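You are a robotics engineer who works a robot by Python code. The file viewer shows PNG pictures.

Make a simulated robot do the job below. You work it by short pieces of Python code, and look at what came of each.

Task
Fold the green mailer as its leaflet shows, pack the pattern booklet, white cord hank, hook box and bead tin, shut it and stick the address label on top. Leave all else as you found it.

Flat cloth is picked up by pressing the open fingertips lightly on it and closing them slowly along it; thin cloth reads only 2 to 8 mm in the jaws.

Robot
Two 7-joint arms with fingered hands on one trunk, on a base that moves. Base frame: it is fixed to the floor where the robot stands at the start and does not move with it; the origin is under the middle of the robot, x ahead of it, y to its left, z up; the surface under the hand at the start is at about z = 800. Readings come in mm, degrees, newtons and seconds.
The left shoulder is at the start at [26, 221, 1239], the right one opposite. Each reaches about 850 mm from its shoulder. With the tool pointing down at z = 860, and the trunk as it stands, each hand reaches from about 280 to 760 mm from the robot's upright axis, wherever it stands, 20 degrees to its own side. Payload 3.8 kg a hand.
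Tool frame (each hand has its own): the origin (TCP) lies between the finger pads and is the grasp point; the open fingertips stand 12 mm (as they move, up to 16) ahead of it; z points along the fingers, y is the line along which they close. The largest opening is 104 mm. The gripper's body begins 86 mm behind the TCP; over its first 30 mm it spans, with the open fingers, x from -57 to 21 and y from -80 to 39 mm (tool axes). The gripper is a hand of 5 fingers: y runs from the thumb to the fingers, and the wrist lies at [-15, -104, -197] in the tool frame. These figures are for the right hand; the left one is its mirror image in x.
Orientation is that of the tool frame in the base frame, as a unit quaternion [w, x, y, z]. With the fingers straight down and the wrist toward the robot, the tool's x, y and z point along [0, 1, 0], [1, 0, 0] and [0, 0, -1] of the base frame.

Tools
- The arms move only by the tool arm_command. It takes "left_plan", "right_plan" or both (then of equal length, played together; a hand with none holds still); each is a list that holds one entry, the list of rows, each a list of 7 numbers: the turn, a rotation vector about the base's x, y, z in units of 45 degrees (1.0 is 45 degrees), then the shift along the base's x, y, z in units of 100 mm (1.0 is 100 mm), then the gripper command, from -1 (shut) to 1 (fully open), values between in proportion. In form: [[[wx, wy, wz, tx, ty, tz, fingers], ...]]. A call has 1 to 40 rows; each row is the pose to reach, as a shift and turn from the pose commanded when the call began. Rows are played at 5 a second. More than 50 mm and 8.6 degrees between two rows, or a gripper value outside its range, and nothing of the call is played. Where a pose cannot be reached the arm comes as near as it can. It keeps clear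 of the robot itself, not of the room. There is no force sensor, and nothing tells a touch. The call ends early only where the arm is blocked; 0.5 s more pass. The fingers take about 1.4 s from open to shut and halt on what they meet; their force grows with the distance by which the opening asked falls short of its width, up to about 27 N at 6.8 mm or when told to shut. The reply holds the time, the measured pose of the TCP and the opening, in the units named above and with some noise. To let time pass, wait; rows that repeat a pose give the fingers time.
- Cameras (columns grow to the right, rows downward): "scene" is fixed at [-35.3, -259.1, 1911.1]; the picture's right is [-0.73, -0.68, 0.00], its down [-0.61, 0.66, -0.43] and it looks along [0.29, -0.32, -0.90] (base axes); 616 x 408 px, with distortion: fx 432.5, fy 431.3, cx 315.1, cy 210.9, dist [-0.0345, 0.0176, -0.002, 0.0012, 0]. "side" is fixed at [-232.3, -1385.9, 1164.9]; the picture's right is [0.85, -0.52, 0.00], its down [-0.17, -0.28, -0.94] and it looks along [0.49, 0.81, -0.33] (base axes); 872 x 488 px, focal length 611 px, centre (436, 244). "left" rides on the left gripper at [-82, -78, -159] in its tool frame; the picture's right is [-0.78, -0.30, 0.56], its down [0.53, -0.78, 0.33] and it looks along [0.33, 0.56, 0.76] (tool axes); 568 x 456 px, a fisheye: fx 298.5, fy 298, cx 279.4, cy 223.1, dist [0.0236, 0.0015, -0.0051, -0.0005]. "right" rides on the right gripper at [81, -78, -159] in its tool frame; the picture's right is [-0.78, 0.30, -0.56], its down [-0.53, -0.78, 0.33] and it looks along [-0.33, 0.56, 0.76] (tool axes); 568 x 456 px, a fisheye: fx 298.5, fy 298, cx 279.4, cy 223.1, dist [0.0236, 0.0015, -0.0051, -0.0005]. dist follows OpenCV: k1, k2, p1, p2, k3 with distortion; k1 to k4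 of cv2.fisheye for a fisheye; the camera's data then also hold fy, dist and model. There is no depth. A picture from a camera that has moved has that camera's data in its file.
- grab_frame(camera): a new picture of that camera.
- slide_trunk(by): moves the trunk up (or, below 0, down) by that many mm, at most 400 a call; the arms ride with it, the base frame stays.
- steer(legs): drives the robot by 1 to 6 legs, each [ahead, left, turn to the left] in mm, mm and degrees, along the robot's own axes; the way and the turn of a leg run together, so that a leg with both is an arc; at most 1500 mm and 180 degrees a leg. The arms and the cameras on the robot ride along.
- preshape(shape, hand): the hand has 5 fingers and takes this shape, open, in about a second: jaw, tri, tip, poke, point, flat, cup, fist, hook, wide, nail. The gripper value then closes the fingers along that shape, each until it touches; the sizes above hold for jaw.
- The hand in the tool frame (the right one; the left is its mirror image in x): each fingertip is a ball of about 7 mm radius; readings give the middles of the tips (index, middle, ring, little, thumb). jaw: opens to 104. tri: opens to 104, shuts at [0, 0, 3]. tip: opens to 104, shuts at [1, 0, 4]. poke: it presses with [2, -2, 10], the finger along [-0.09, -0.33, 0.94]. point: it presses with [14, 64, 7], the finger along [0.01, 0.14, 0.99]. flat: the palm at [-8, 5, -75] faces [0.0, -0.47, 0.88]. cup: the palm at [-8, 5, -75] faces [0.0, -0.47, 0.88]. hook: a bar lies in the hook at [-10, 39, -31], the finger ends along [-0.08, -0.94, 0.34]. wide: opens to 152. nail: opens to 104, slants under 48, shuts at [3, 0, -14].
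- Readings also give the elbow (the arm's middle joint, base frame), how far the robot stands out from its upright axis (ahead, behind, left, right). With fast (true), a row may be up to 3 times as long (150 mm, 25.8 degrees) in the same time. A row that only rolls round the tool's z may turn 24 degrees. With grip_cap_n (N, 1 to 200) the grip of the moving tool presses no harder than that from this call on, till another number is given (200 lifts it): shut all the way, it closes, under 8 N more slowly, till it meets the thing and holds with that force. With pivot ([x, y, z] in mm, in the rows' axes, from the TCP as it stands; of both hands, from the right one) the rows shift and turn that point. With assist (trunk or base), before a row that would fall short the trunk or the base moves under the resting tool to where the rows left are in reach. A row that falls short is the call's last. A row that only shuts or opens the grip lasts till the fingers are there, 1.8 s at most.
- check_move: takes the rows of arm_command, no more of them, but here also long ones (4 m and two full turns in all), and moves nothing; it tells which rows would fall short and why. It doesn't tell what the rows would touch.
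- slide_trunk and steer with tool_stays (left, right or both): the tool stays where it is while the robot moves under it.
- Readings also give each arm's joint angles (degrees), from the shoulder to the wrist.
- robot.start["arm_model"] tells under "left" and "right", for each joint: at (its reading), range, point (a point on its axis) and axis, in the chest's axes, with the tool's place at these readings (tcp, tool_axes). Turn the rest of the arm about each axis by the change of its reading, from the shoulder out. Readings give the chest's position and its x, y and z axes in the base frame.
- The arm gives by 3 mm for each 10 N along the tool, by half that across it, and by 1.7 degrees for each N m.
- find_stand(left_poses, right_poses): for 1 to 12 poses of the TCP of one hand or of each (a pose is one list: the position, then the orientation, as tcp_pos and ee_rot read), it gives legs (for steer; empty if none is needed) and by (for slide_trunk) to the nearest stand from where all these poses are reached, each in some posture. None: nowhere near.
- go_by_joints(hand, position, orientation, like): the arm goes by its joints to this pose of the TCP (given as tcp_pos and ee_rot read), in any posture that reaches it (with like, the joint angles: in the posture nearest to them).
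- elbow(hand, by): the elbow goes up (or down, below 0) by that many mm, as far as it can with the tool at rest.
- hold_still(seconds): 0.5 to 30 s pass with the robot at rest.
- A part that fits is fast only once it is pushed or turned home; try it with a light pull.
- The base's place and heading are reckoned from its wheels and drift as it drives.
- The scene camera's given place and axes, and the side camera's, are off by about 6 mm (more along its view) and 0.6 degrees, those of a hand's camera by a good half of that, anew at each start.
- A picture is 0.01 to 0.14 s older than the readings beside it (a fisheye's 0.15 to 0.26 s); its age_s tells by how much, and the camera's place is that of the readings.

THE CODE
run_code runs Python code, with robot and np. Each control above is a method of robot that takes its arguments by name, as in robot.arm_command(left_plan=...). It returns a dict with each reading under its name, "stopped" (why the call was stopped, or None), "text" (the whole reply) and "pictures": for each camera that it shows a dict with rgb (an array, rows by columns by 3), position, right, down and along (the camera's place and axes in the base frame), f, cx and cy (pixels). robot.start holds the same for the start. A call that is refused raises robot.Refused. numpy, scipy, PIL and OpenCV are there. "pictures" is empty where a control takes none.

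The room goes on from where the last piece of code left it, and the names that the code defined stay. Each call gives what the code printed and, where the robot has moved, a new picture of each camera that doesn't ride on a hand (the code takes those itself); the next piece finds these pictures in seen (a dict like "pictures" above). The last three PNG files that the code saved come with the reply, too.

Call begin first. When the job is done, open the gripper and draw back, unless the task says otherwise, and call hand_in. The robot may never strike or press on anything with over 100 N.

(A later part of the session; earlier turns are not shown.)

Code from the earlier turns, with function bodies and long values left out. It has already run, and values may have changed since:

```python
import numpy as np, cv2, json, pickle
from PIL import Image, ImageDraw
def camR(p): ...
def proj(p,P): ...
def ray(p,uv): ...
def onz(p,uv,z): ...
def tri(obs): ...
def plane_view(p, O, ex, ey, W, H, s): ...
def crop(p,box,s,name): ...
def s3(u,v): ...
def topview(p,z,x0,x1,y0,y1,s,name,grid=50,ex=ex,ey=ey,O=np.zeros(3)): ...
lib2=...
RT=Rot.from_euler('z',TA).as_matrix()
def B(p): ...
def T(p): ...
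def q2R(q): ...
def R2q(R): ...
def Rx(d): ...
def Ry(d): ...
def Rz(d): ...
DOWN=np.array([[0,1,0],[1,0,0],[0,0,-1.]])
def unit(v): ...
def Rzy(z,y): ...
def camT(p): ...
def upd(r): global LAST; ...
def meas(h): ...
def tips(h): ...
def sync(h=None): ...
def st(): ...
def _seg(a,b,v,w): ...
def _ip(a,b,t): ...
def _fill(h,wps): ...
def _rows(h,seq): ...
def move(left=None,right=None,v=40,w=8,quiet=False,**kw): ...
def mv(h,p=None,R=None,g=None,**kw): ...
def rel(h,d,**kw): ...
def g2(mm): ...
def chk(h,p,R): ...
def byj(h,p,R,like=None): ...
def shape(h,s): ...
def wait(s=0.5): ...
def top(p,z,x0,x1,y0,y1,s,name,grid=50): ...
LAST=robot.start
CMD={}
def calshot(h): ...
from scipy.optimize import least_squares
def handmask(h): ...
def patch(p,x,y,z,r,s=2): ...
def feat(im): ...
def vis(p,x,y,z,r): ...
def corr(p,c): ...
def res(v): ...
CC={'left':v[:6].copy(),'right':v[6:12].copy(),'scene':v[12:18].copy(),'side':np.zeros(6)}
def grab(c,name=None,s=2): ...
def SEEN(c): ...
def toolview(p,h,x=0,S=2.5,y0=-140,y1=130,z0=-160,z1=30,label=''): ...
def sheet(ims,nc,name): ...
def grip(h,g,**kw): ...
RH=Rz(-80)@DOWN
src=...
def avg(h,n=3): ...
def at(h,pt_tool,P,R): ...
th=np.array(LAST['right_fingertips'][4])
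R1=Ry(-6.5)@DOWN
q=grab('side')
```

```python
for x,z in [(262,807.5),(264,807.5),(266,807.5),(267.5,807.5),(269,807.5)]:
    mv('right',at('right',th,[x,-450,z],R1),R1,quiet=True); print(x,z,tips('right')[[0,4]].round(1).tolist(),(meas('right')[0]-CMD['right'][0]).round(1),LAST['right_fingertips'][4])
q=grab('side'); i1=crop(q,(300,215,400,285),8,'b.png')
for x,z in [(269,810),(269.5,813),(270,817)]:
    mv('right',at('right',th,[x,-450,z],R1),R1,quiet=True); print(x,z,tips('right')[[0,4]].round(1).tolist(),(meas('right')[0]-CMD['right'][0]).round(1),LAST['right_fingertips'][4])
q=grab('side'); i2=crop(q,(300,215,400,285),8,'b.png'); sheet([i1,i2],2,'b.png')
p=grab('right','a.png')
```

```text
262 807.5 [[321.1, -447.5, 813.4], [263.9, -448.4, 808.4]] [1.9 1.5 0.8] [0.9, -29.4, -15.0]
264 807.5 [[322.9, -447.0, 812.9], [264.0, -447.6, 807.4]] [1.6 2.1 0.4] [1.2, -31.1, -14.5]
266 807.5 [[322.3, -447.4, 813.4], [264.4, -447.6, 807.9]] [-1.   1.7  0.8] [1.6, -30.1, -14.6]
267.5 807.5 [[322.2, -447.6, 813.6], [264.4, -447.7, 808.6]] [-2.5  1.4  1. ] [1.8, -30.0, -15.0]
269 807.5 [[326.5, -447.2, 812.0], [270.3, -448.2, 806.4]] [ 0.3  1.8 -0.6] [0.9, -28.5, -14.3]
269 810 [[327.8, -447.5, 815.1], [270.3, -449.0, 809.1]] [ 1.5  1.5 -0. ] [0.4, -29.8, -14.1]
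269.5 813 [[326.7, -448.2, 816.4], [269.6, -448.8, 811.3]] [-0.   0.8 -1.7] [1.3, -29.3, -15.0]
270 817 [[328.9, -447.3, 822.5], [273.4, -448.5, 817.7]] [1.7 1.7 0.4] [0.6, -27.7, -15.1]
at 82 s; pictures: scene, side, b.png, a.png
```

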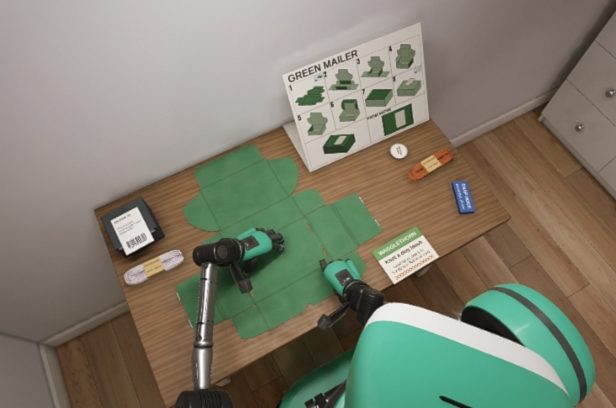

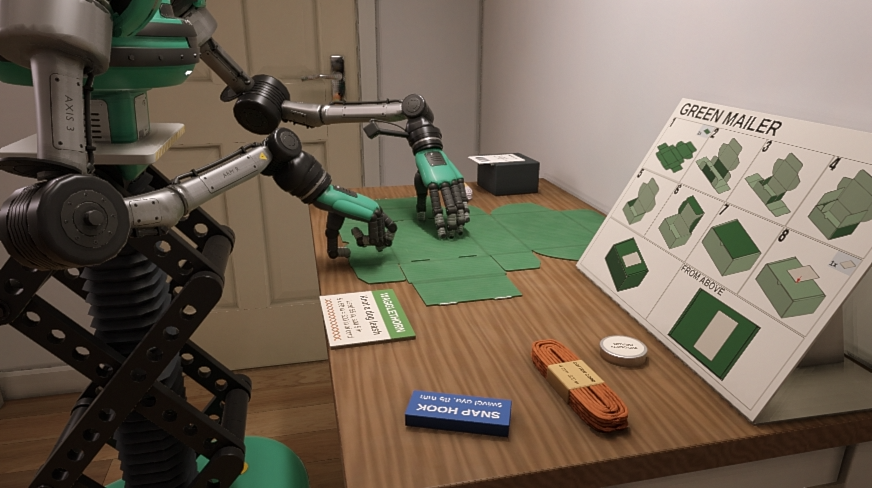

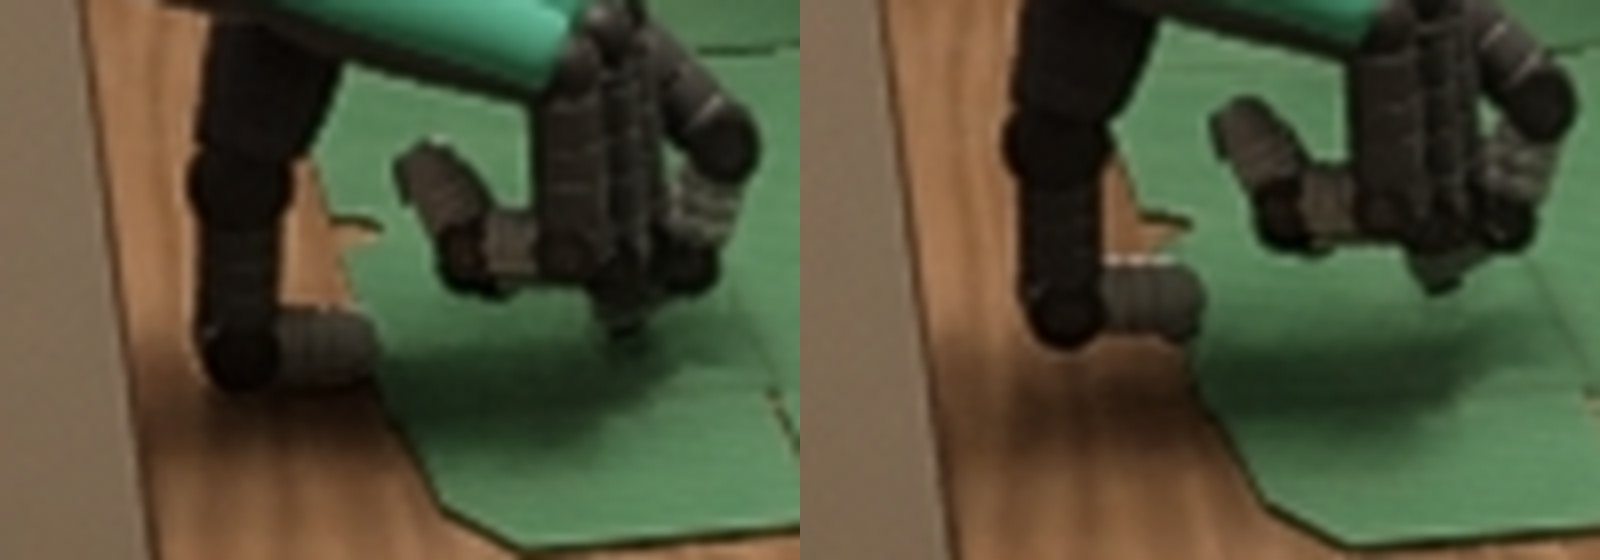

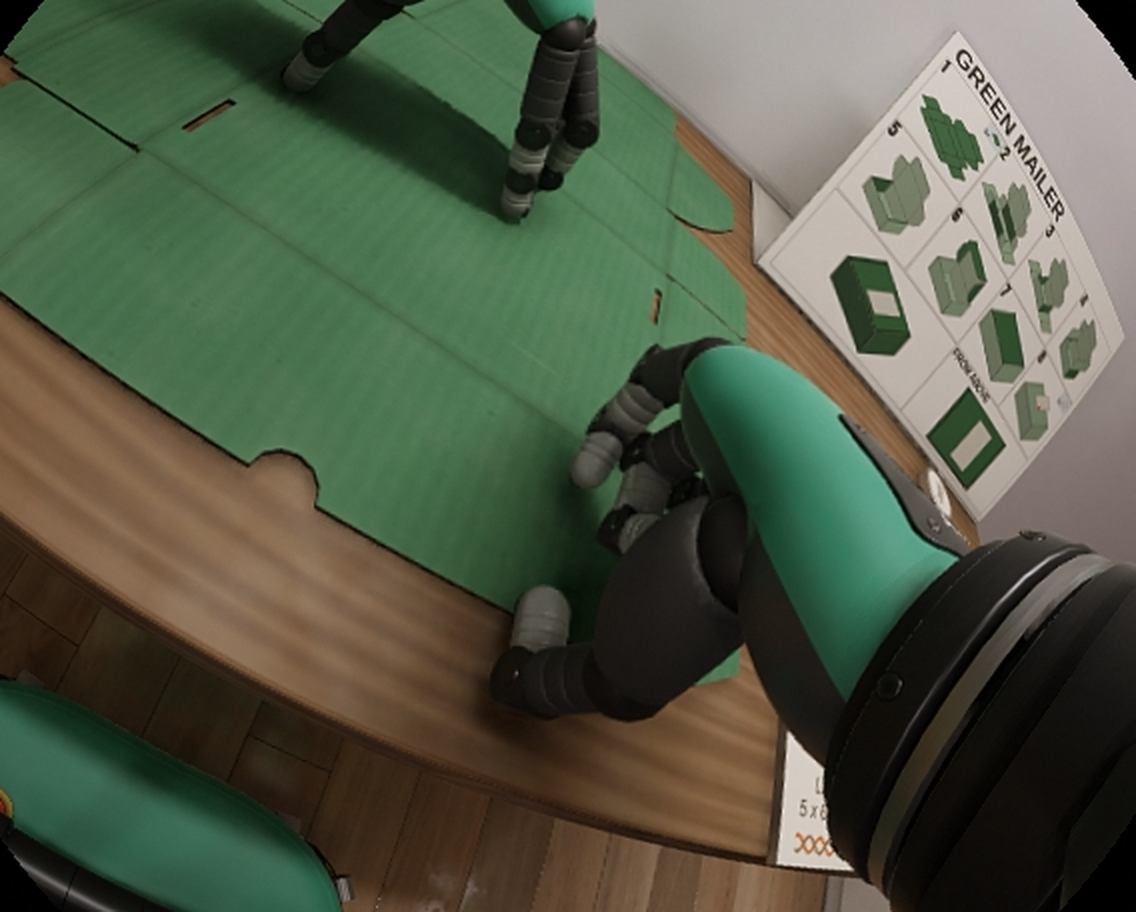

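```python
lib3=r'''
# mailer model; box frame: origin centre of base top (inner) face, x to the back, y left
HX,HY=76.5,118.0
MS=dict(x=427.8,y=-364.6,z=803.8,yaw=-0.2,pitch=0.,roll=0.,F=0.,Bk=0.,lid=0.,tuck=0.,eFL=0.,eFR=0.,eBL=0.,eBR=0.,oL=0.,oR=0.,sL=0.,sR=0.,iL=0.,iR=0.,dL=0.,dR=0.)
TH=1.6
def hinge(R,p,o,out,ang):
    # child frame: x outward, z inner normal; hinge on mid plane
    out=np.array(out,float); R0=R@np.stack([out,np.cross([0,0,1.],out),[0,0,1.]],1)
    R1=R0@Ry(-ang); c=p+R@(np.array(o,float)-[0,0,TH]); return R1,c+R1@[0,0,TH]
def frames(m):
    f={}; f['base']=(Rz(m['yaw'])@Ry(m['pitch'])@Rx(m['roll']),np.array([m['x'],m['y'],m['z']]))
    f['F']=hinge(*f['base'],[-HX,0,0],[-1,0,0],m['F']); f['Bk']=hinge(*f['base'],[HX,0,0],[1,0,0],m['Bk'])
    f['lid']=hinge(*f['Bk'],[78.3,0,0],[1,0,0],m['lid']); f['tuck']=hinge(*f['lid'],[149.5,0,0],[1,0,0],m['tuck'])
    for s,k in ((1,'L'),(-1,'R')):
        f['eF'+k]=hinge(*f['F'],[0,-s*114.8,0],[0,-s,0],m['eF'+k]); f['eB'+k]=hinge(*f['Bk'],[0,s*114.8,0],[0,s,0],m['eB'+k])
        f['o'+k]=hinge(*f['base'],[0,s*HY,0],[0,s,0],m['o'+k]); f['s'+k]=hinge(*f['o'+k],[79,0,0],[1,0,0],m['s'+k]); f['i'+k]=hinge(*f['s'+k],[7.3,0,0],[1,0,0],m['i'+k])
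        f['d'+k]=hinge(*f['lid'],[0,s*107,0],[0,s,0],m['d'+k])
    return f
_ear=np.array([(0,3),(69,3),(72,6),(72,61),(48,73),(0,76)],float)
_dust=np.array([(0,3),(15,6),(30,14),(45,27),(58,44),(70,65),(70,117),(0,142)],float)
def _rect(l,w0,w1=None): w1=w1 or w0; return np.array([(0,-w0),(l,-w1),(l,w1),(0,w0)],float)
POLY={'base':np.array([(-HX,-HY),(HX,-HY),(HX,HY),(-HX,HY)]),'F':np.array([(0,-114.8),(78,-114.8),(78,-10),(71,-7),(68,0),(71,7),(78,10),(78,114.8),(0,114.8)]),'Bk':_rect(78.3,114.8),'lid':_rect(149.5,107),
 'tuck':np.array([(0,-102),(58,-102),(69,-97),(74,-86),(74,86),(69,97),(58,102),(0,102)],float),'eFL':_ear,'eFR':_ear*[1,-1],'eBL':_ear*[1,-1],'eBR':_ear,'dL':_dust*[1,-1],'dR':_dust}
for k in 'LR': POLY['o'+k]=_rect(79,77.5); POLY['s'+k]=_rect(7.3,73.5); POLY['i'+k]=_rect(76,73,70.5)
def PP(name,u,v,w=0,m=None):
    R,p=frames(m or MS)[name]; return p+R@[u,v,w]
def polys(m):
    f=frames(m); return {k:f[k][1]+np.c_[P,np.zeros(len(P))]@f[k][0].T for k,P in POLY.items()}
def overlay(p,m=None,box=None,s=2,name=None,only=None,col=(255,60,60),pts=None):
    m=m or MS; H,W=p['rgb'].shape[:2]; box=box or (0,0,W,H)
    im=Image.fromarray(p['rgb']).crop(box); im=im.resize((int(im.width*s),int(im.height*s)),Image.LANCZOS); d=ImageDraw.Draw(im)
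    for k,P in polys(m).items():
        if only is not None and k not in only: continue
        for a,b in zip(P,np.roll(P,-1,0)):
            n=max(2,int(np.linalg.norm(b-a)/4)); uv=(proj(p,np.linspace(a,b,n))+.5-box[:2])*s
            for u,v in uv: d.ellipse([u-.9,v-.9,u+.9,v+.9],fill=col)
    for P in (pts if pts is not None else []):
        u,v=(proj(p,P)[0]+.5-box[:2])*s; d.ellipse([u-3,v-3,u+3,v+3],outline=(255,255,0))
    if name: im.save(name)
    return im
def fit(obs,keys,m=None,commit=True):
    # obs: (pic,(u,v),panel,(a,b))
    m=m or MS
    def rs(x):
        mm=dict(m); mm.update(zip(keys,x)); f=frames(mm)
        return np.concatenate([proj(p,f[n][1]+f[n][0]@[ab[0],ab[1],ab[2] if len(ab)>2 else 0])[0]-uv for p,uv,n,ab in obs]+[(x-x0)*0.005])
    x0=np.array([m[k] for k in keys],float); s=least_squares(rs,x0)
    print({k:round(float(a),1) for k,a in zip(keys,s.x)},'res',s.fun[:2*len(obs)].round(1))
    if commit: m.update({k:float(a) for k,a in zip(keys,s.x)})
def px(u,v,s=2,box=(0,0)): return np.array([(u+.5)/s-.5+box[0],(v+.5)/s-.5+box[1]])
'''
open('lib3.py','w').write(lib3); exec(lib3)
fit([(p,px(137,149),'base',(-HX,HY-1)),(p,px(209,116),'base',(-40,111.7)),(p,px(657,306),'base',(40,-111.7)),(p,px(316,506),'F',(78,10)),(p,px(248,465),'F',(78,-10)),(p,px(668,275),'base',(HX,-HY+1))],['x','y','yaw'])
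overlay(p,name='a.png'); overlay(SEEN('scene'),box=(150,120,420,360),s=4,name='b.png')
print(PP('F',78,84))
```

```text
{'x': 432.0, 'y': -364.7, 'yaw': 1.0} res [ 0.3 -0.6 -0.5 -0.4 -0.9  0.2 -1.5 -0.9  2.   1.2 -0.4  0.9]
[ 278.90475149 -451.24283427  803.8       ]
at 82 s; pictures: a.png, b.png
```

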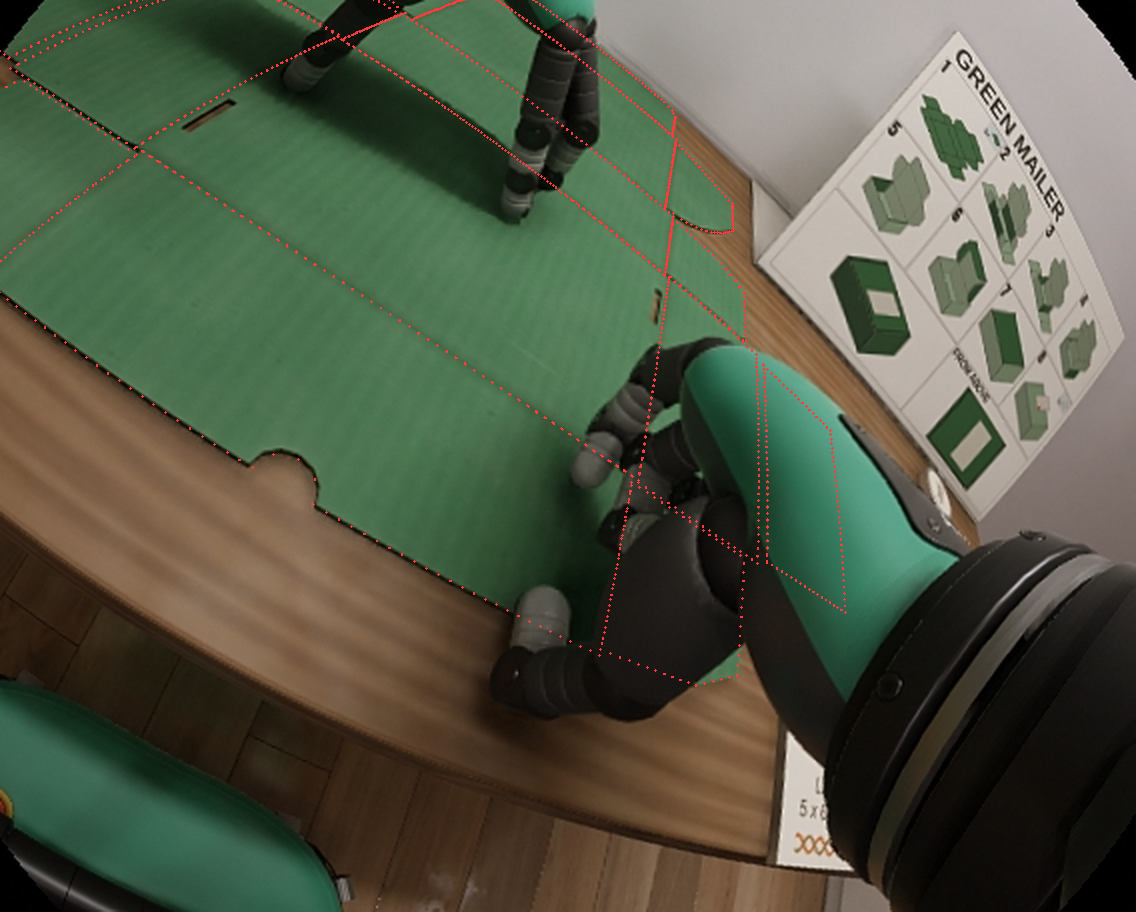

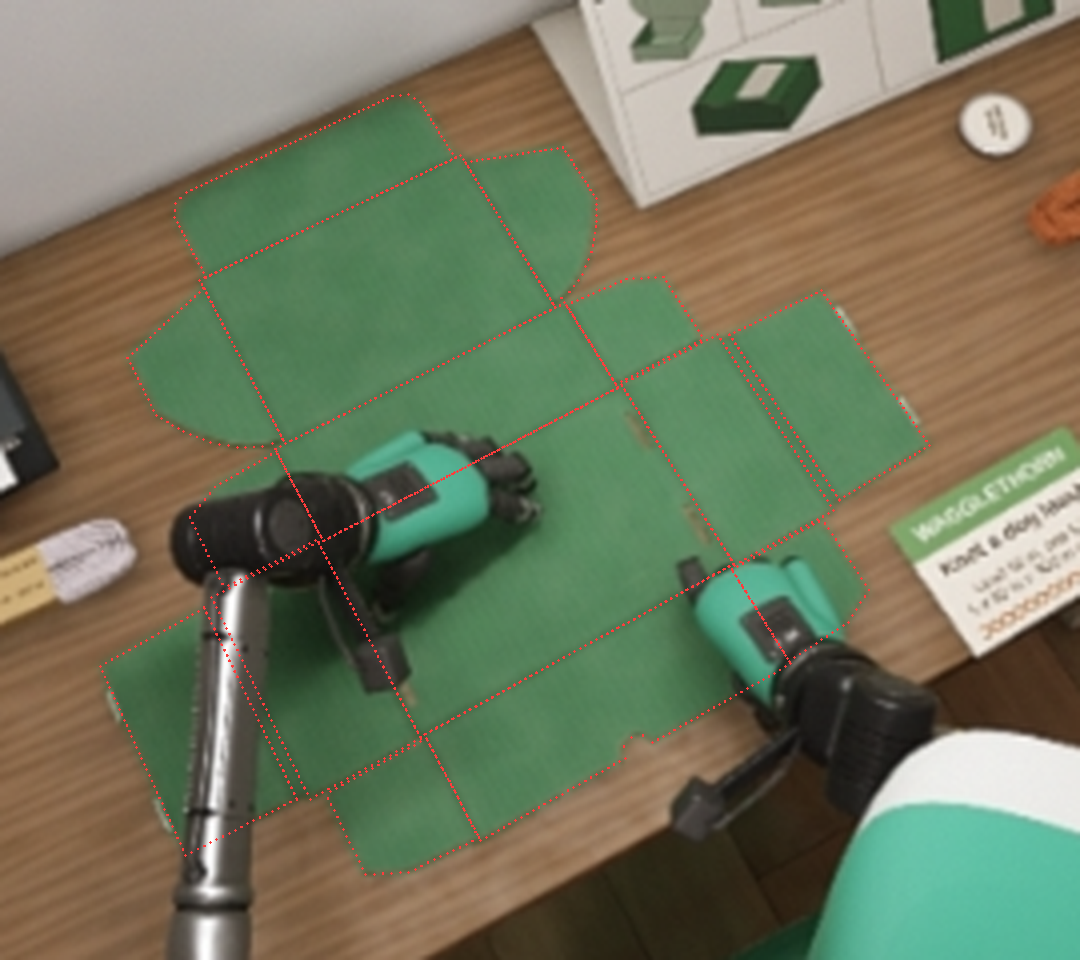

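```python
mv('left',[448,-320,807.5],RH,quiet=True)
ys=-405; xe=PP('F',78,39)[0]; xc=xe+78; print(xe)
move(right=[(at('right',th,[262,-450,825],R1),R1),(at('right',th,[264,ys,820],R1),R1),(at('right',th,[264,ys,812],R1),R1)],quiet=True)
sync('right'); print(tips('right')[4])
move(right=[(at('right',th,[264,ys,807.8],R1),R1)],quiet=True); print(tips('right')[4])
wp=[(xe-9.5,807.8),(xe-7,807.8),(xe-5.5,809),(xe-4,812),(xe-2,817),(xe+1,824),(xe+4.5,831)]
move(right=[(at('right',th,[x,ys,z],R1),R1) for x,z in wp]); print(tips('right')[4])
q=grab('side'); crop(q,(300,205,420,285),8,'b.png'); p=grab('right'); overlay(p,name='a.png')
```

```text
278.1561430814703
[ 267.63979068 -403.6822145   809.80623974]
[ 262.44468265 -404.84447631  808.30623974]
left p [ 446.7 -321.3  813.8] err [-1.3 -1.3  6.3] ang 1.0 gap 95.7 jaw q [35, 20, -37, 77, 64, -70, -56] elb [ 147.  -70. 1015.]
right p [ 311.3 -406.6  819.3] err [-2.3 -0.7 -0.1] ang 0.4 gap 41.9 nail q [1, 20, -48, 121, -22, -76, 53] elb [ -18. -678.  957.]
[ 280.3247762  -405.44496407  830.08570005]
at 88 s; pictures: scene, side, b.png, a.png
```

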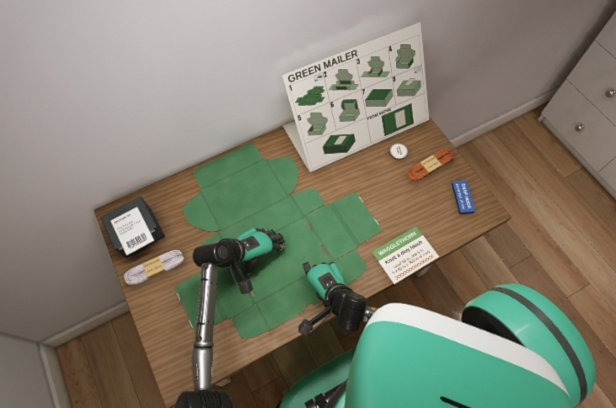

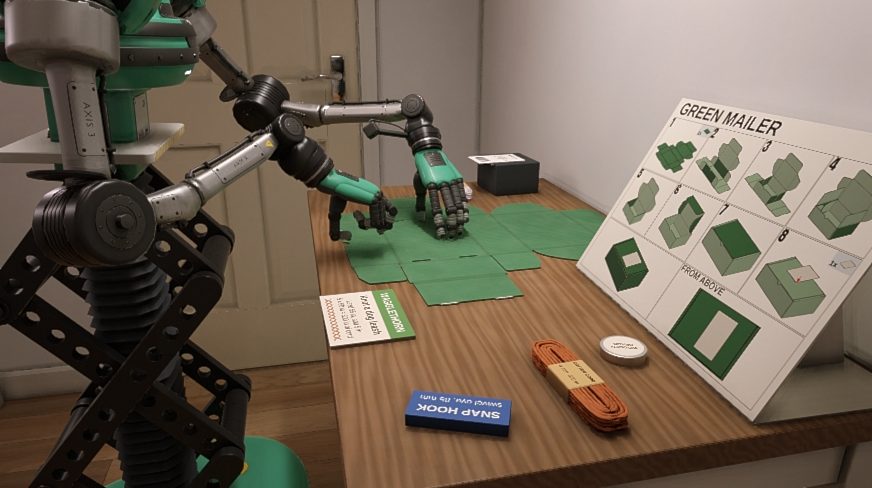

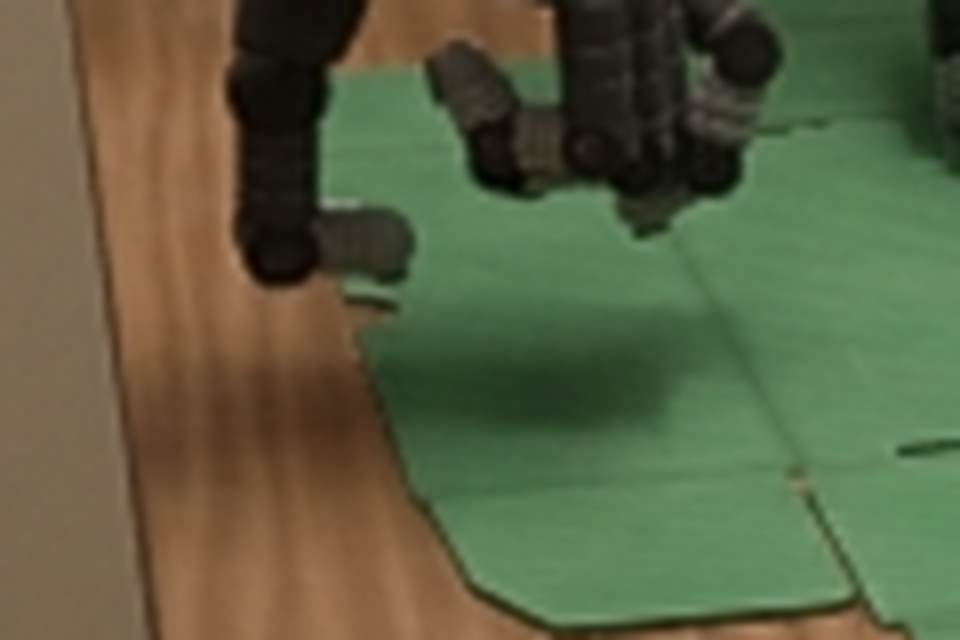

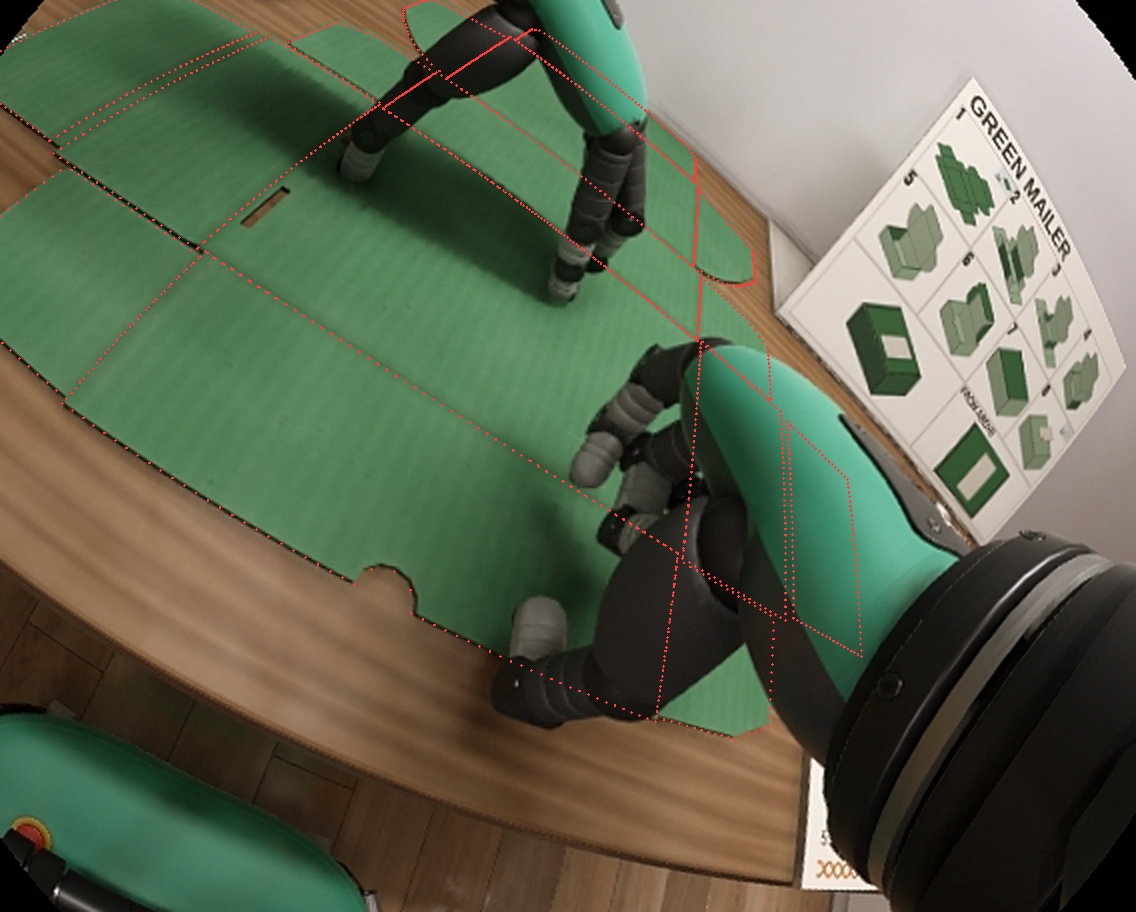

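```python
move(right=[(at('right',th,[264,ys,825],R1),R1),(at('right',th,[264,ys,808],R1),R1)],quiet=True)
ims=[]
for x,z in [(268,807.5),(271,807.5),(273,807.5),(275,807.5),(276.5,808),(277.5,810),(278.5,812),(279.5,814.5),(280.5,818)]:
    mv('right',at('right',th,[x,ys,z],R1),R1,quiet=True); print(x,z,tips('right')[4].round(1).tolist(),(meas('right')[0]-CMD['right'][0]).round(1),LAST['right_fingertips'][4], meas('left')[0].round(1))
    ims.append(crop(grab('side'),(315,215,395,280),7,'b.png'))
sheet(ims,3,'b.png'); p=grab('right'); overlay(p,name='a.png')
```

```text
268 807.5 [265.7, -404.1, 806.8] [-2.3  0.6  0.2] [1.2, -29.5, -14.3] [ 446.6 -320.9  813.6]
271 807.5 [269.6, -406.4, 806.9] [-1.3 -1.8  0.4] [1.2, -29.5, -14.3] [ 446.4 -321.3  813.5]
273 807.5 [270.5, -404.7, 805.9] [-2.4 -0.  -0.6] [1.2, -29.5, -14.3] [ 446.4 -320.9  813.5]
275 807.5 [272.4, -404.8, 808.1] [-2.1 -0.1  0.5] [1.2, -29.8, -15.3] [ 446.3 -320.9  813.7]
276.5 808 [272.9, -404.6, 808.2] [-3.1  0.2 -0. ] [1.2, -29.8, -15.3] [ 446.3 -321.   813.7]
277.5 810 [277.6, -404.2, 810.7] [-2.2  0.5  1. ] [1.3, -27.1, -14.5] [ 446.5 -321.4  813.8]
278.5 812 [276.4, -403.8, 813.5] [-2.3  0.7  1.5] [1.5, -29.2, -15.1] [ 448.1 -320.2  812.9]
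279.5 814.5 [277.9, -403.9, 815.7] [-1.8  0.6  1.2] [1.5, -29.2, -15.1] [ 448. -322.  813.]
280.5 818 [280.3, -403.8, 818.4] [-0.3  0.5  0.5] [1.5, -29.2, -15.1] [ 448. -322.  813.]
at 102 s; pictures: scene, side, b.png, a.png
```

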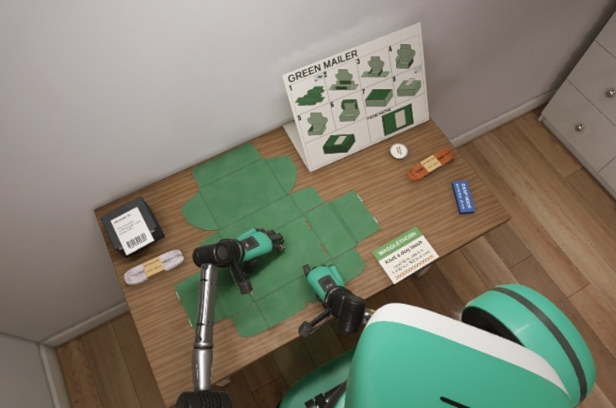

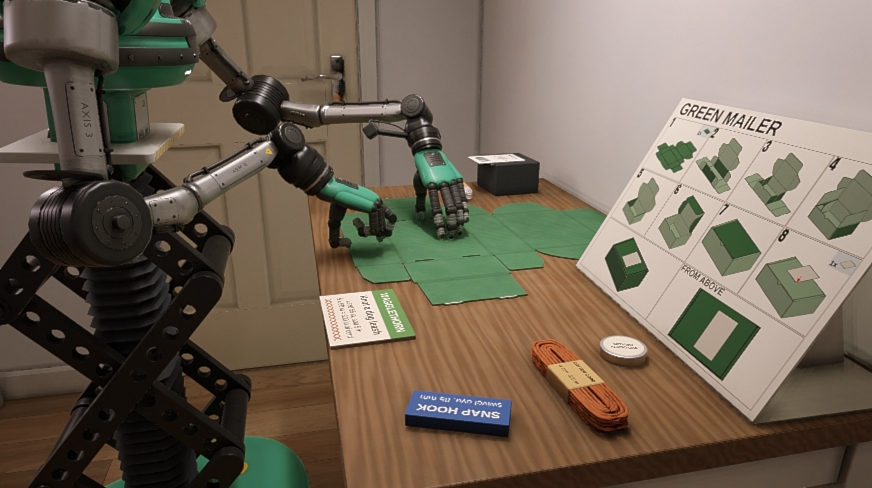

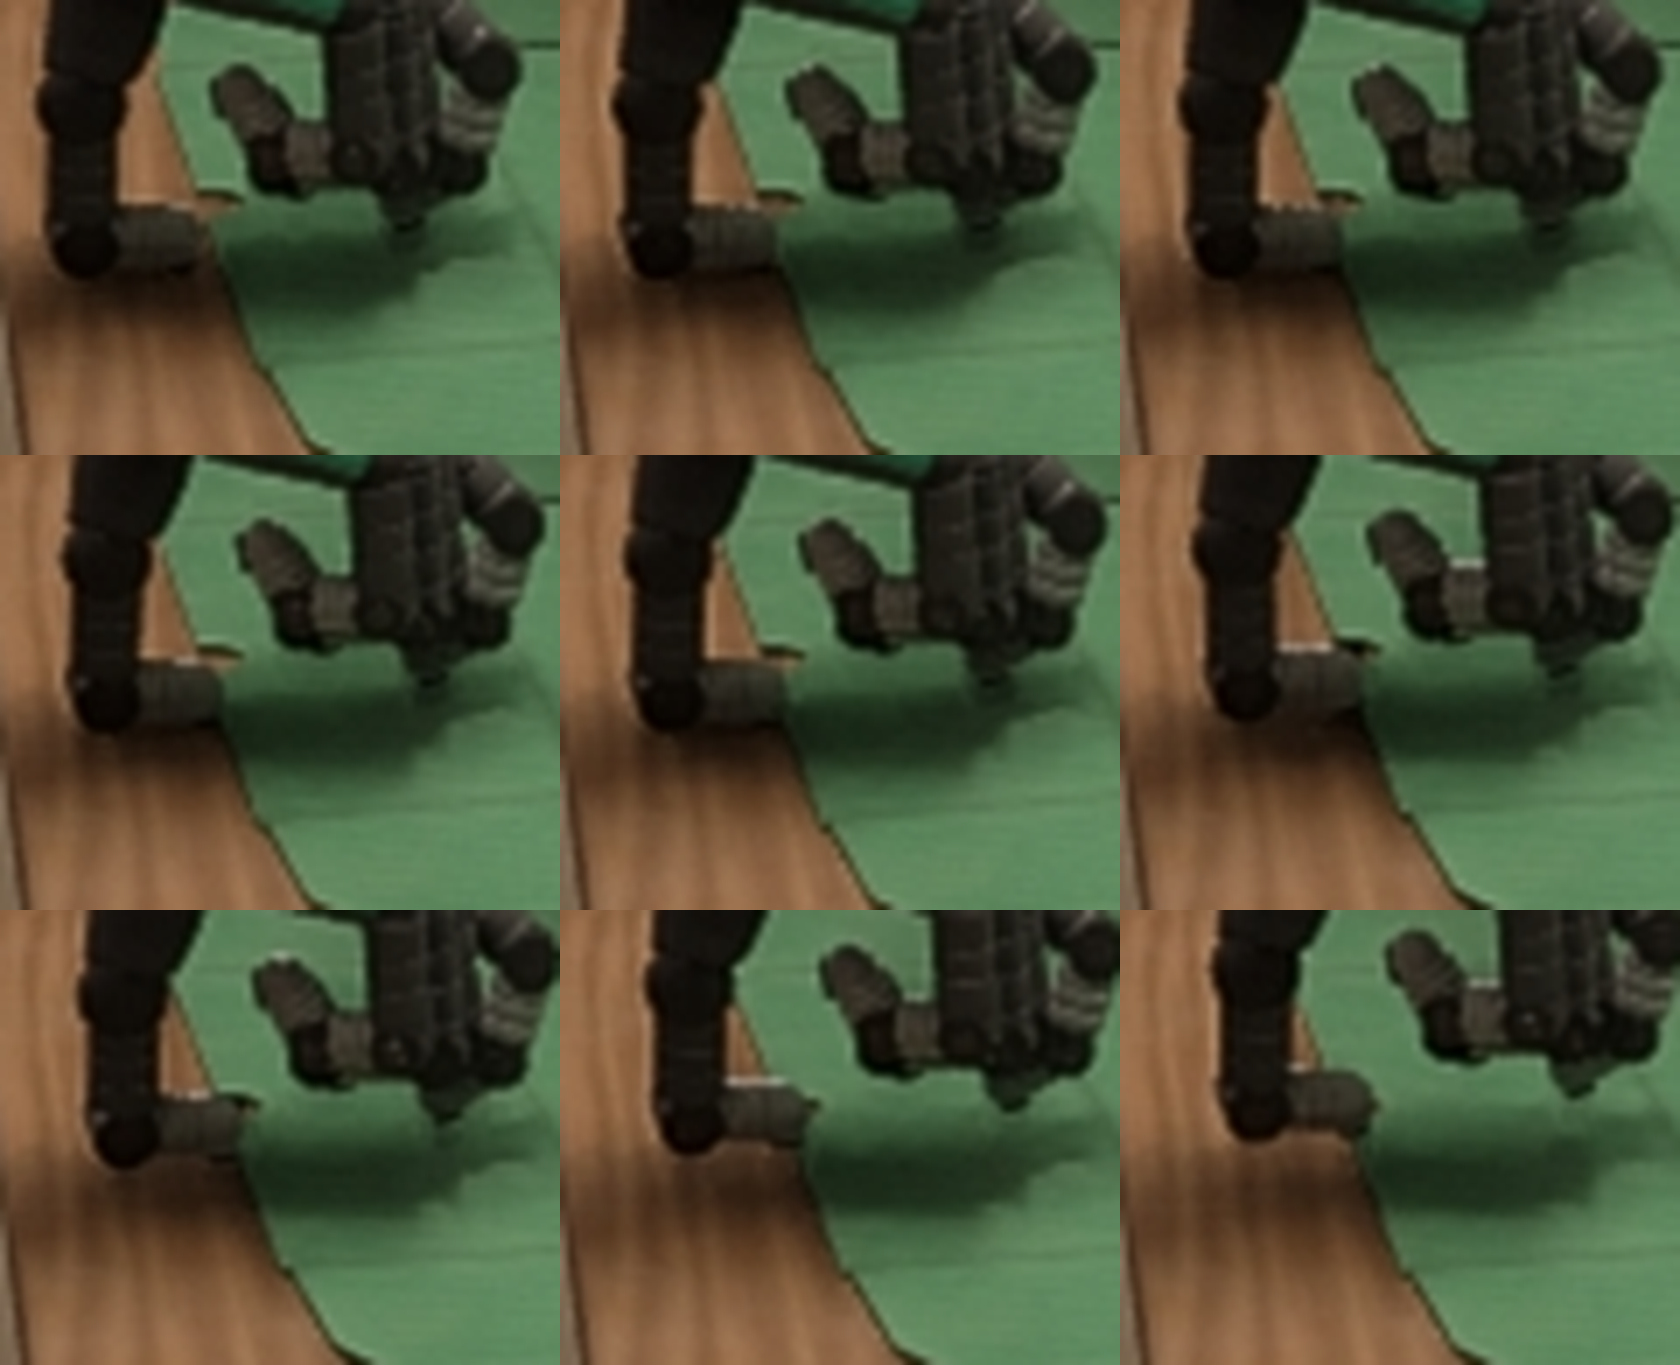

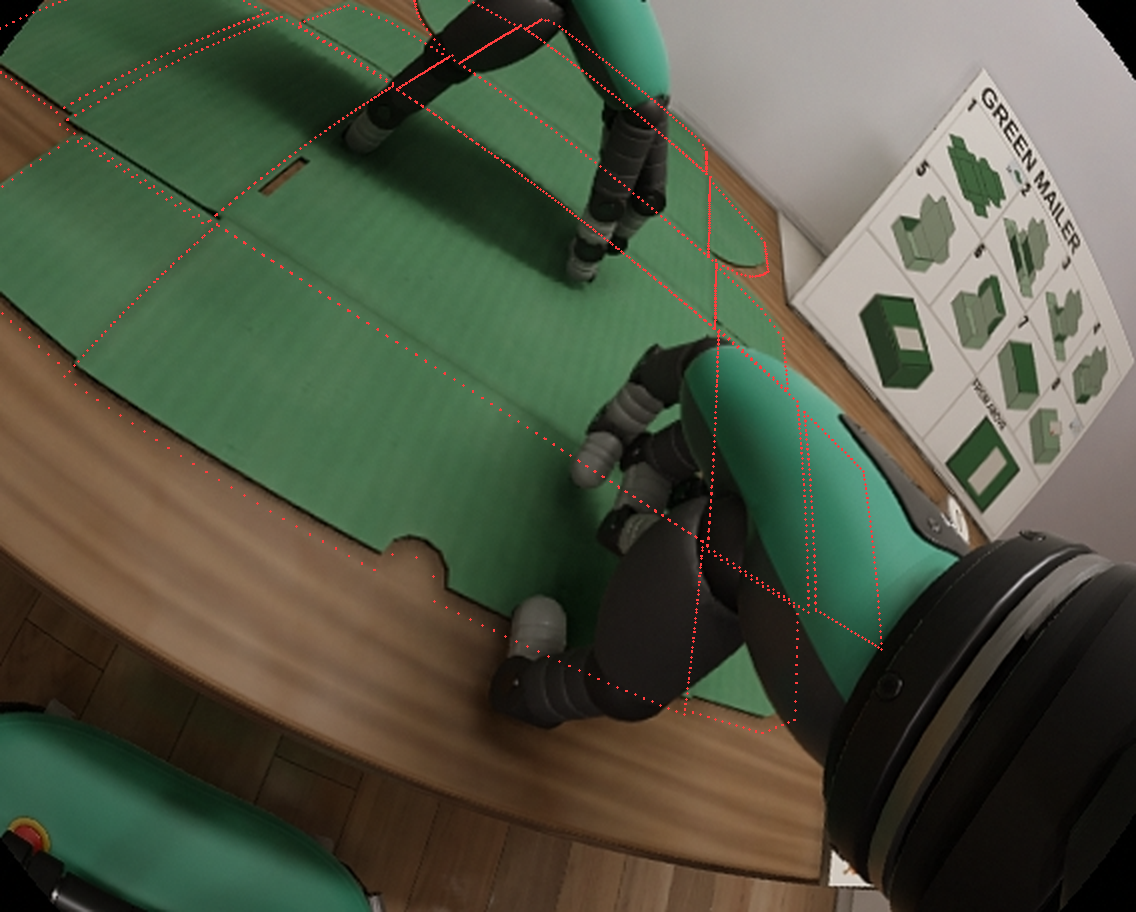

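```python
def resync(h):
    p,R=CMD[h]
    r=upd(robot.go_by_joints(hand=h,position=[float(x) for x in B(p)],orientation=R2q(RT@R),like=LAST[h+'_joint angles']))
    if r['stopped']: print('NOTE',r['stopped'])
move(right=[([320,-450,880],DOWN)],left=[([448,-320,850],RH)],quiet=True)
resync('left')
RB=Rz(88)@DOWN
mv('right',[330,-600,900],Rz(45)@DOWN,quiet=True); shape('right','jaw')
mv('right',[275,-663,860],RB,g2(85)); resync('right')
mv('right',[275,-663,822],RB); print(tips('right').round(1))
p=grab('right','a.png')
```

```text
left p [ 448.1 -320.   849.6] err [ 0.1  0.  -0.4] ang 0.1 gap 98.2 jaw q [37, 22, -37, 82, 64, -74, -51] elb [ 152.  -61. 1019.]
right p [ 273.6 -663.2  860.6] err [-1.4 -0.2  0.6] ang 0.4 gap 90.9 jaw q [-10, 69, -6, 112, 100, -68, -76] elb [ -21. -868. 1130.]
left p [ 448.1 -319.8  849.7] err [ 0.1  0.2 -0.3] ang 0.1 gap 98.2 jaw q [37, 22, -37, 82, 64, -74, -51] elb [ 152.  -61. 1019.]
right p [ 275.9 -663.7  821.3] err [ 0.9 -0.7 -0.7] ang 0.4 gap 86.0 jaw q [-7, 64, -11, 107, 96, -67, -80] elb [ -21. -855. 1102.]
[[ 271.5 -617.2  815.4]
 [ 288.5 -614.7  818.1]
 [ 304.9 -613.6  822.3]
 [ 320.7 -615.1  837.8]
 [ 273.7 -713.6  817.5]]
at 110 s; pictures: scene, side, a.png
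```

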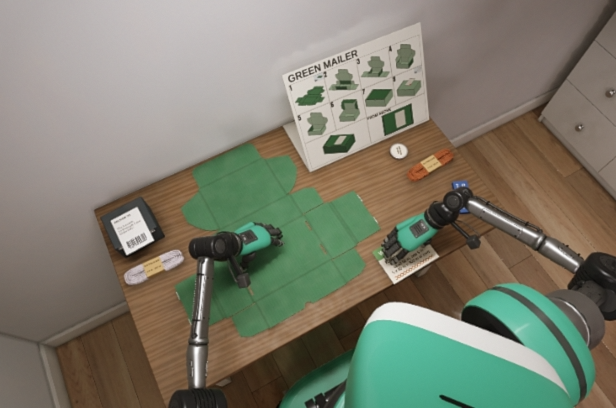

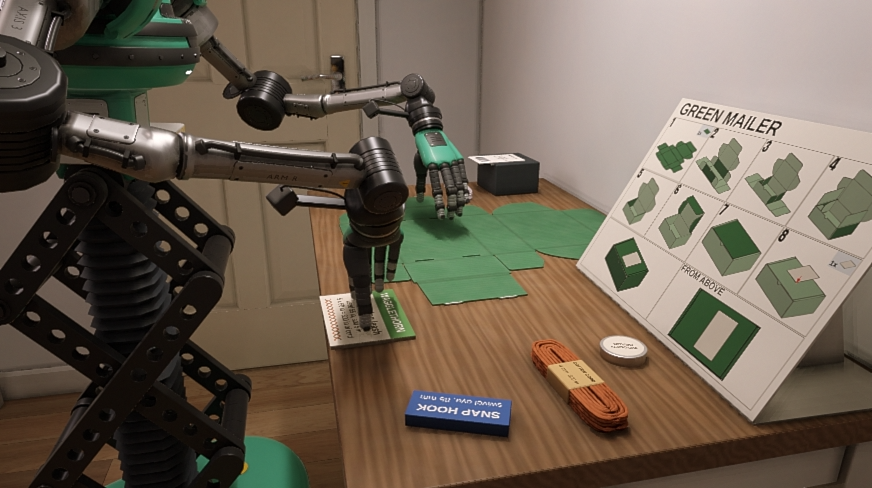

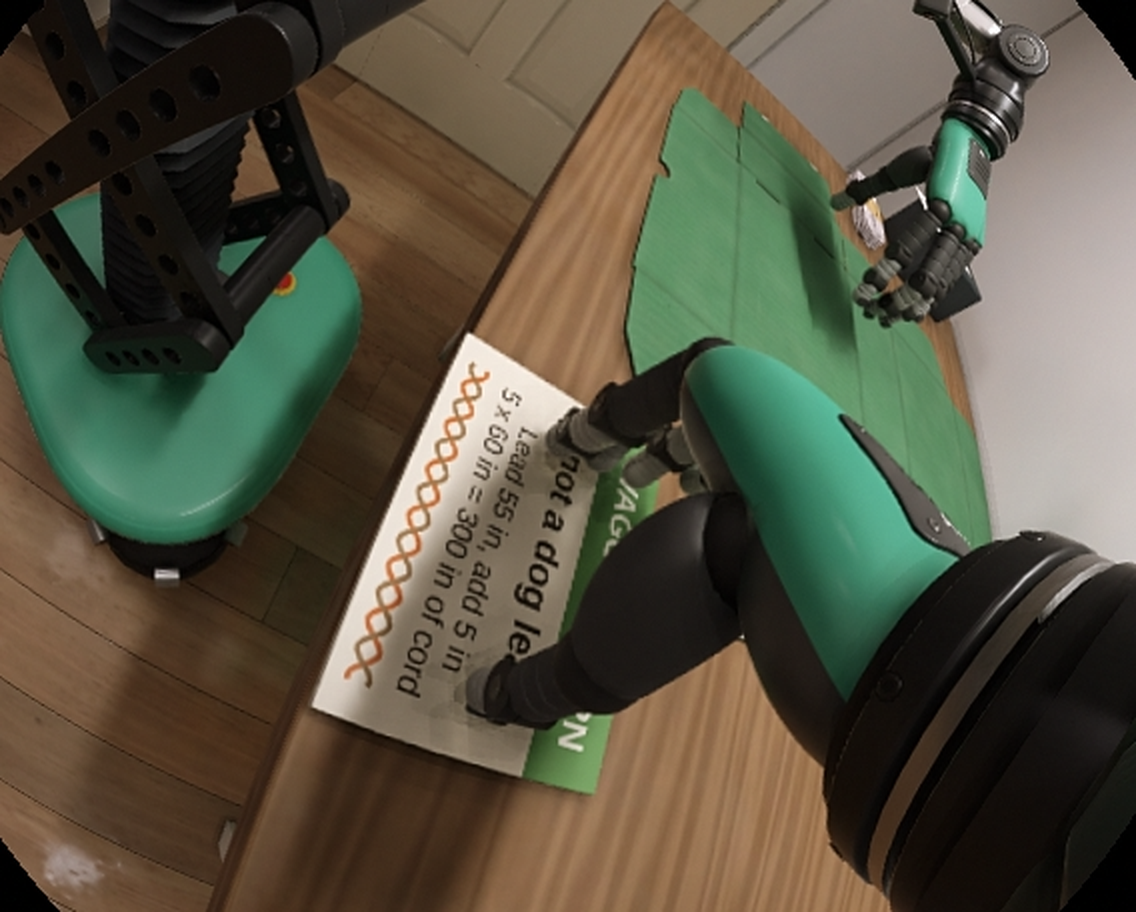

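```python
mv('right',[275,-663,814.5],RB); print(tips('right').round(1))
move(right=[([278,-738,814.5],RB)],v=12); print(tips('right').round(1))
mv('right',[278,-738,860],RB,quiet=True)
move(right=[([350,-700,930],Rz(45)@DOWN,1.0)],quiet=True)
p=grab('right'); top(p,804,180,700,-1000,-200,1.8,'a.png')
```

```text
left p [ 447.6 -319.8  849.8] err [-0.4  0.2 -0.2] ang 0.2 gap 98.2 jaw q [37, 22, -37, 82, 64, -74, -51] elb [ 152.  -61. 1019.]
right p [ 275.5 -663.5  815.5] err [ 0.5 -0.5  1. ] ang 0.6 gap 83.4 jaw q [-6, 63, -12, 106, 96, -67, -80] elb [ -20. -853. 1099.]
[[ 270.8 -615.4  811. ]
 [ 288.8 -614.8  811.8]
 [ 304.4 -613.3  816.8]
 [ 320.1 -614.9  832.3]
 [ 273.5 -713.4  811.5]]
left p [ 447.9 -319.5  849.7] err [-0.1  0.5 -0.3] ang 0.1 gap 98.2 jaw q [37, 22, -37, 82, 64, -74, -51] elb [ 152.  -61. 1019.]
right p [ 278.6 -735.7  817.2] err [0.6 2.3 2.7] ang 0.7 gap 82.4 jaw q [-10, 66, -6, 96, 103, -72, -92] elb [ -22. -862. 1112.]
[[ 274.9 -685.3  813.5]
 [ 291.8 -687.   813.6]
 [ 307.5 -685.5  818.6]
 [ 323.2 -687.1  834.1]
 [ 276.5 -785.5  813.1]]
at 116 s; pictures: scene, side, a.png
```

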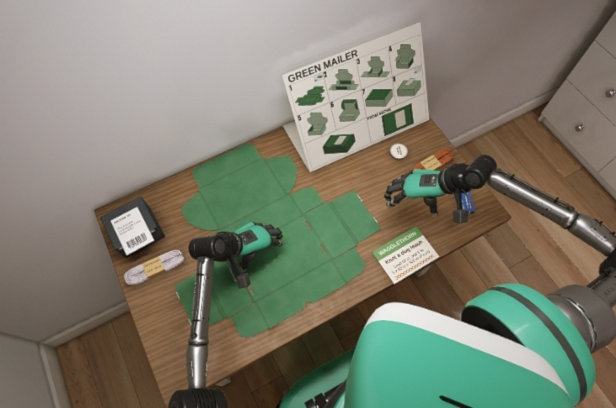

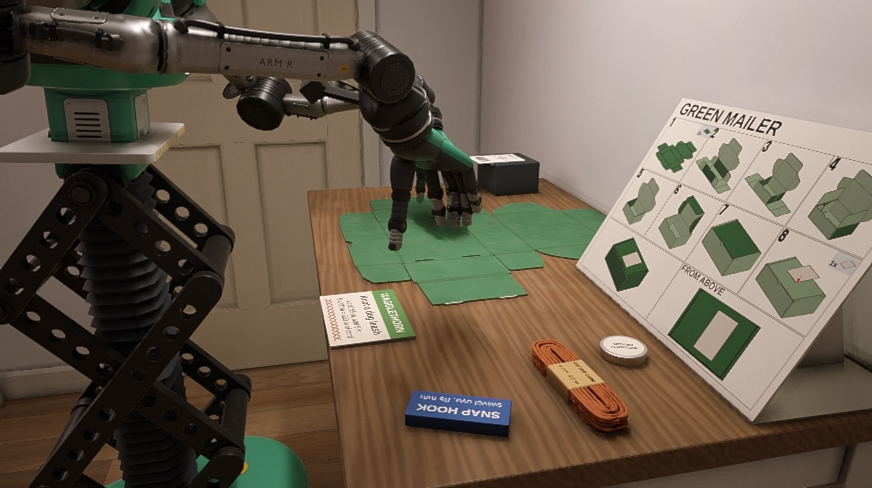

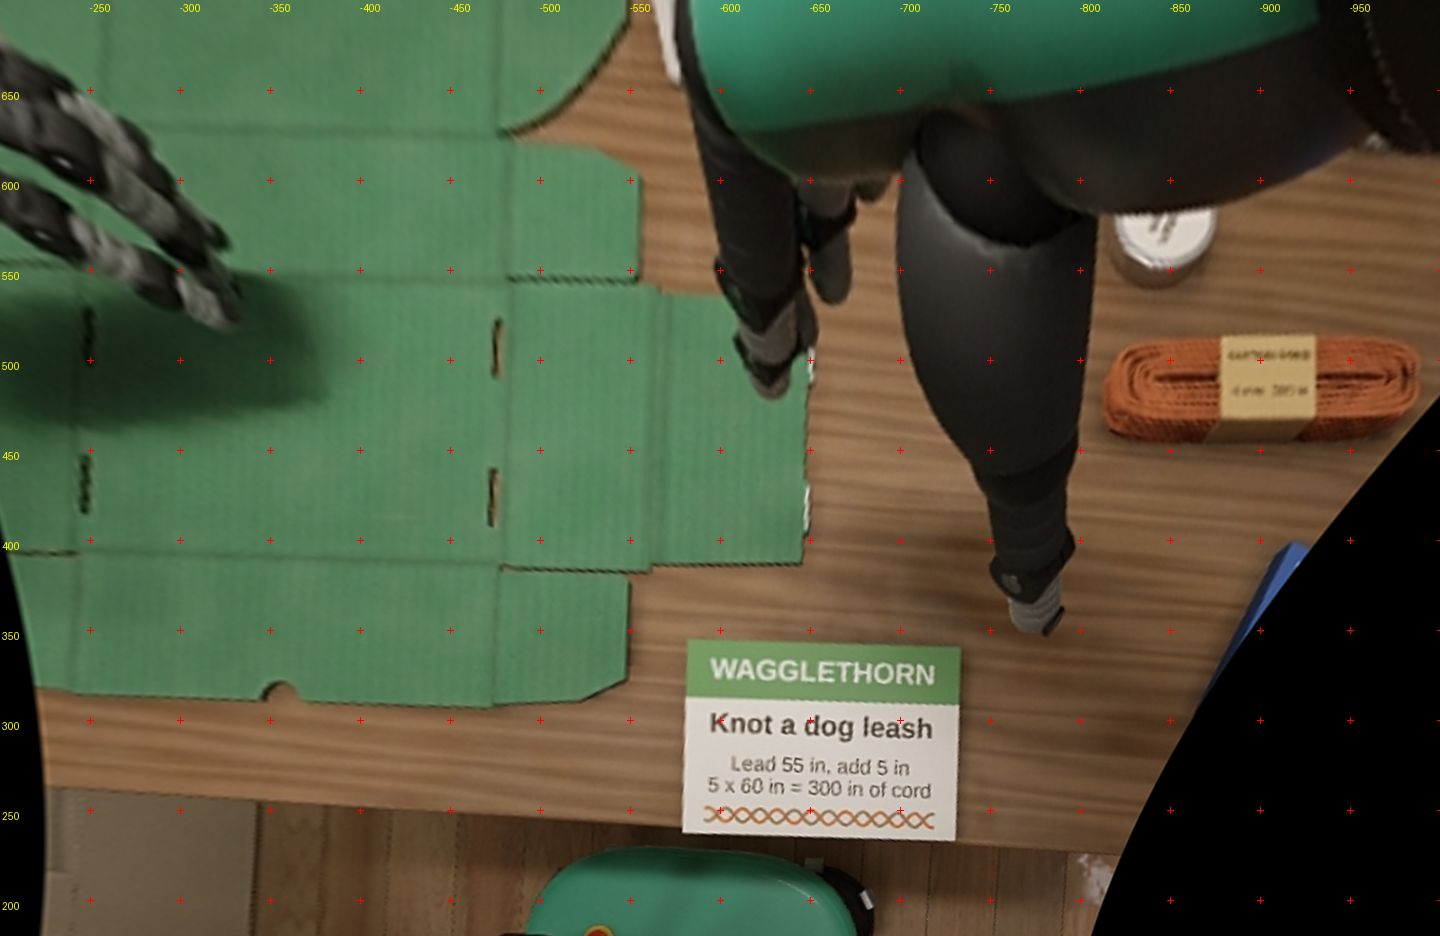

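```python
def grab(c,name=None,s=2,w=True):
    if w and c in ('left','right'): wait(0.5)
    r=upd(robot.grab_frame(camera=c)); p=corr(camT(r['pictures'][c]),CC[c])
    if name: crop(p,(0,0,p['rgb'].shape[1],p['rgb'].shape[0]),s,name)
    return p
shape('right','flat'); print(LAST['right_fingertips'])
ft=np.array(LAST['right_fingertips']); FM=(ft[0]+ft[1])/2
RB=Rz(80)@DOWN
move(right=[(at('right',FM,[280,-680,860],RB),RB),(at('right',FM,[280,-680,820],RB),RB)],quiet=True); print(tips('right').round(1))
for z in [813,810,808]:
    mv('right',at('right',FM,[280,-680,z],RB),RB,quiet=True); print(z,tips('right')[:3].round(1).tolist(),(meas('right')[0]-CMD['right'][0]).round(1))
move(right=[(at('right',FM,[282,-755,808],RB),RB)],v=12); print(tips('right').round(1))
p=grab('right','a.png')
```

```text
[[11.1, 91.9, -20.4], [-10.8, 101.9, -15.3], [-31.4, 95.1, -20.7], [-53.2, 70.2, -30.1], [45.4, 53.6, -44.7]]
[[ 269.4 -679.4  827.6]
 [ 294.3 -674.2  822.9]
 [ 313.5 -685.7  827.5]
 [ 332.5 -714.   836.8]
 [ 233.4 -714.8  852.4]]
813 [[267.6, -680.1, 821.3], [292.6, -675.0, 816.6], [311.8, -686.4, 821.2]] [-0.3 -2.   3. ]
810 [[268.0, -679.3, 815.9], [293.1, -673.1, 812.6], [312.1, -685.6, 815.8]] [ 0.1 -1.2  0.6]
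808 [[266.8, -678.7, 813.2], [291.8, -673.6, 810.9], [311.0, -685.0, 813.4]] [-1.  -0.6 -0.4]
left p [ 448.2 -320.1  849.6] err [ 0.2 -0.1 -0.4] ang 0.1 gap 98.2 jaw q [37, 22, -37, 82, 64, -75, -51] elb [ 153.  -61. 1022.]
right p [ 264.7 -849.8  791.8] err [-0.7  0.6  1.6] ang 0.1 gap 0.1 flat q [-12, 64, 2, 77, 106, -77, -104] elb [ -30. -859. 1105.]
[[ 269.2 -752.6  815.4]
 [ 293.4 -748.2  811.5]
 [ 313.3 -758.9  815.5]
 [ 332.2 -787.3  824.7]
 [ 233.8 -786.1  839. ]]
at 123 s; pictures: scene, side, a.png
```

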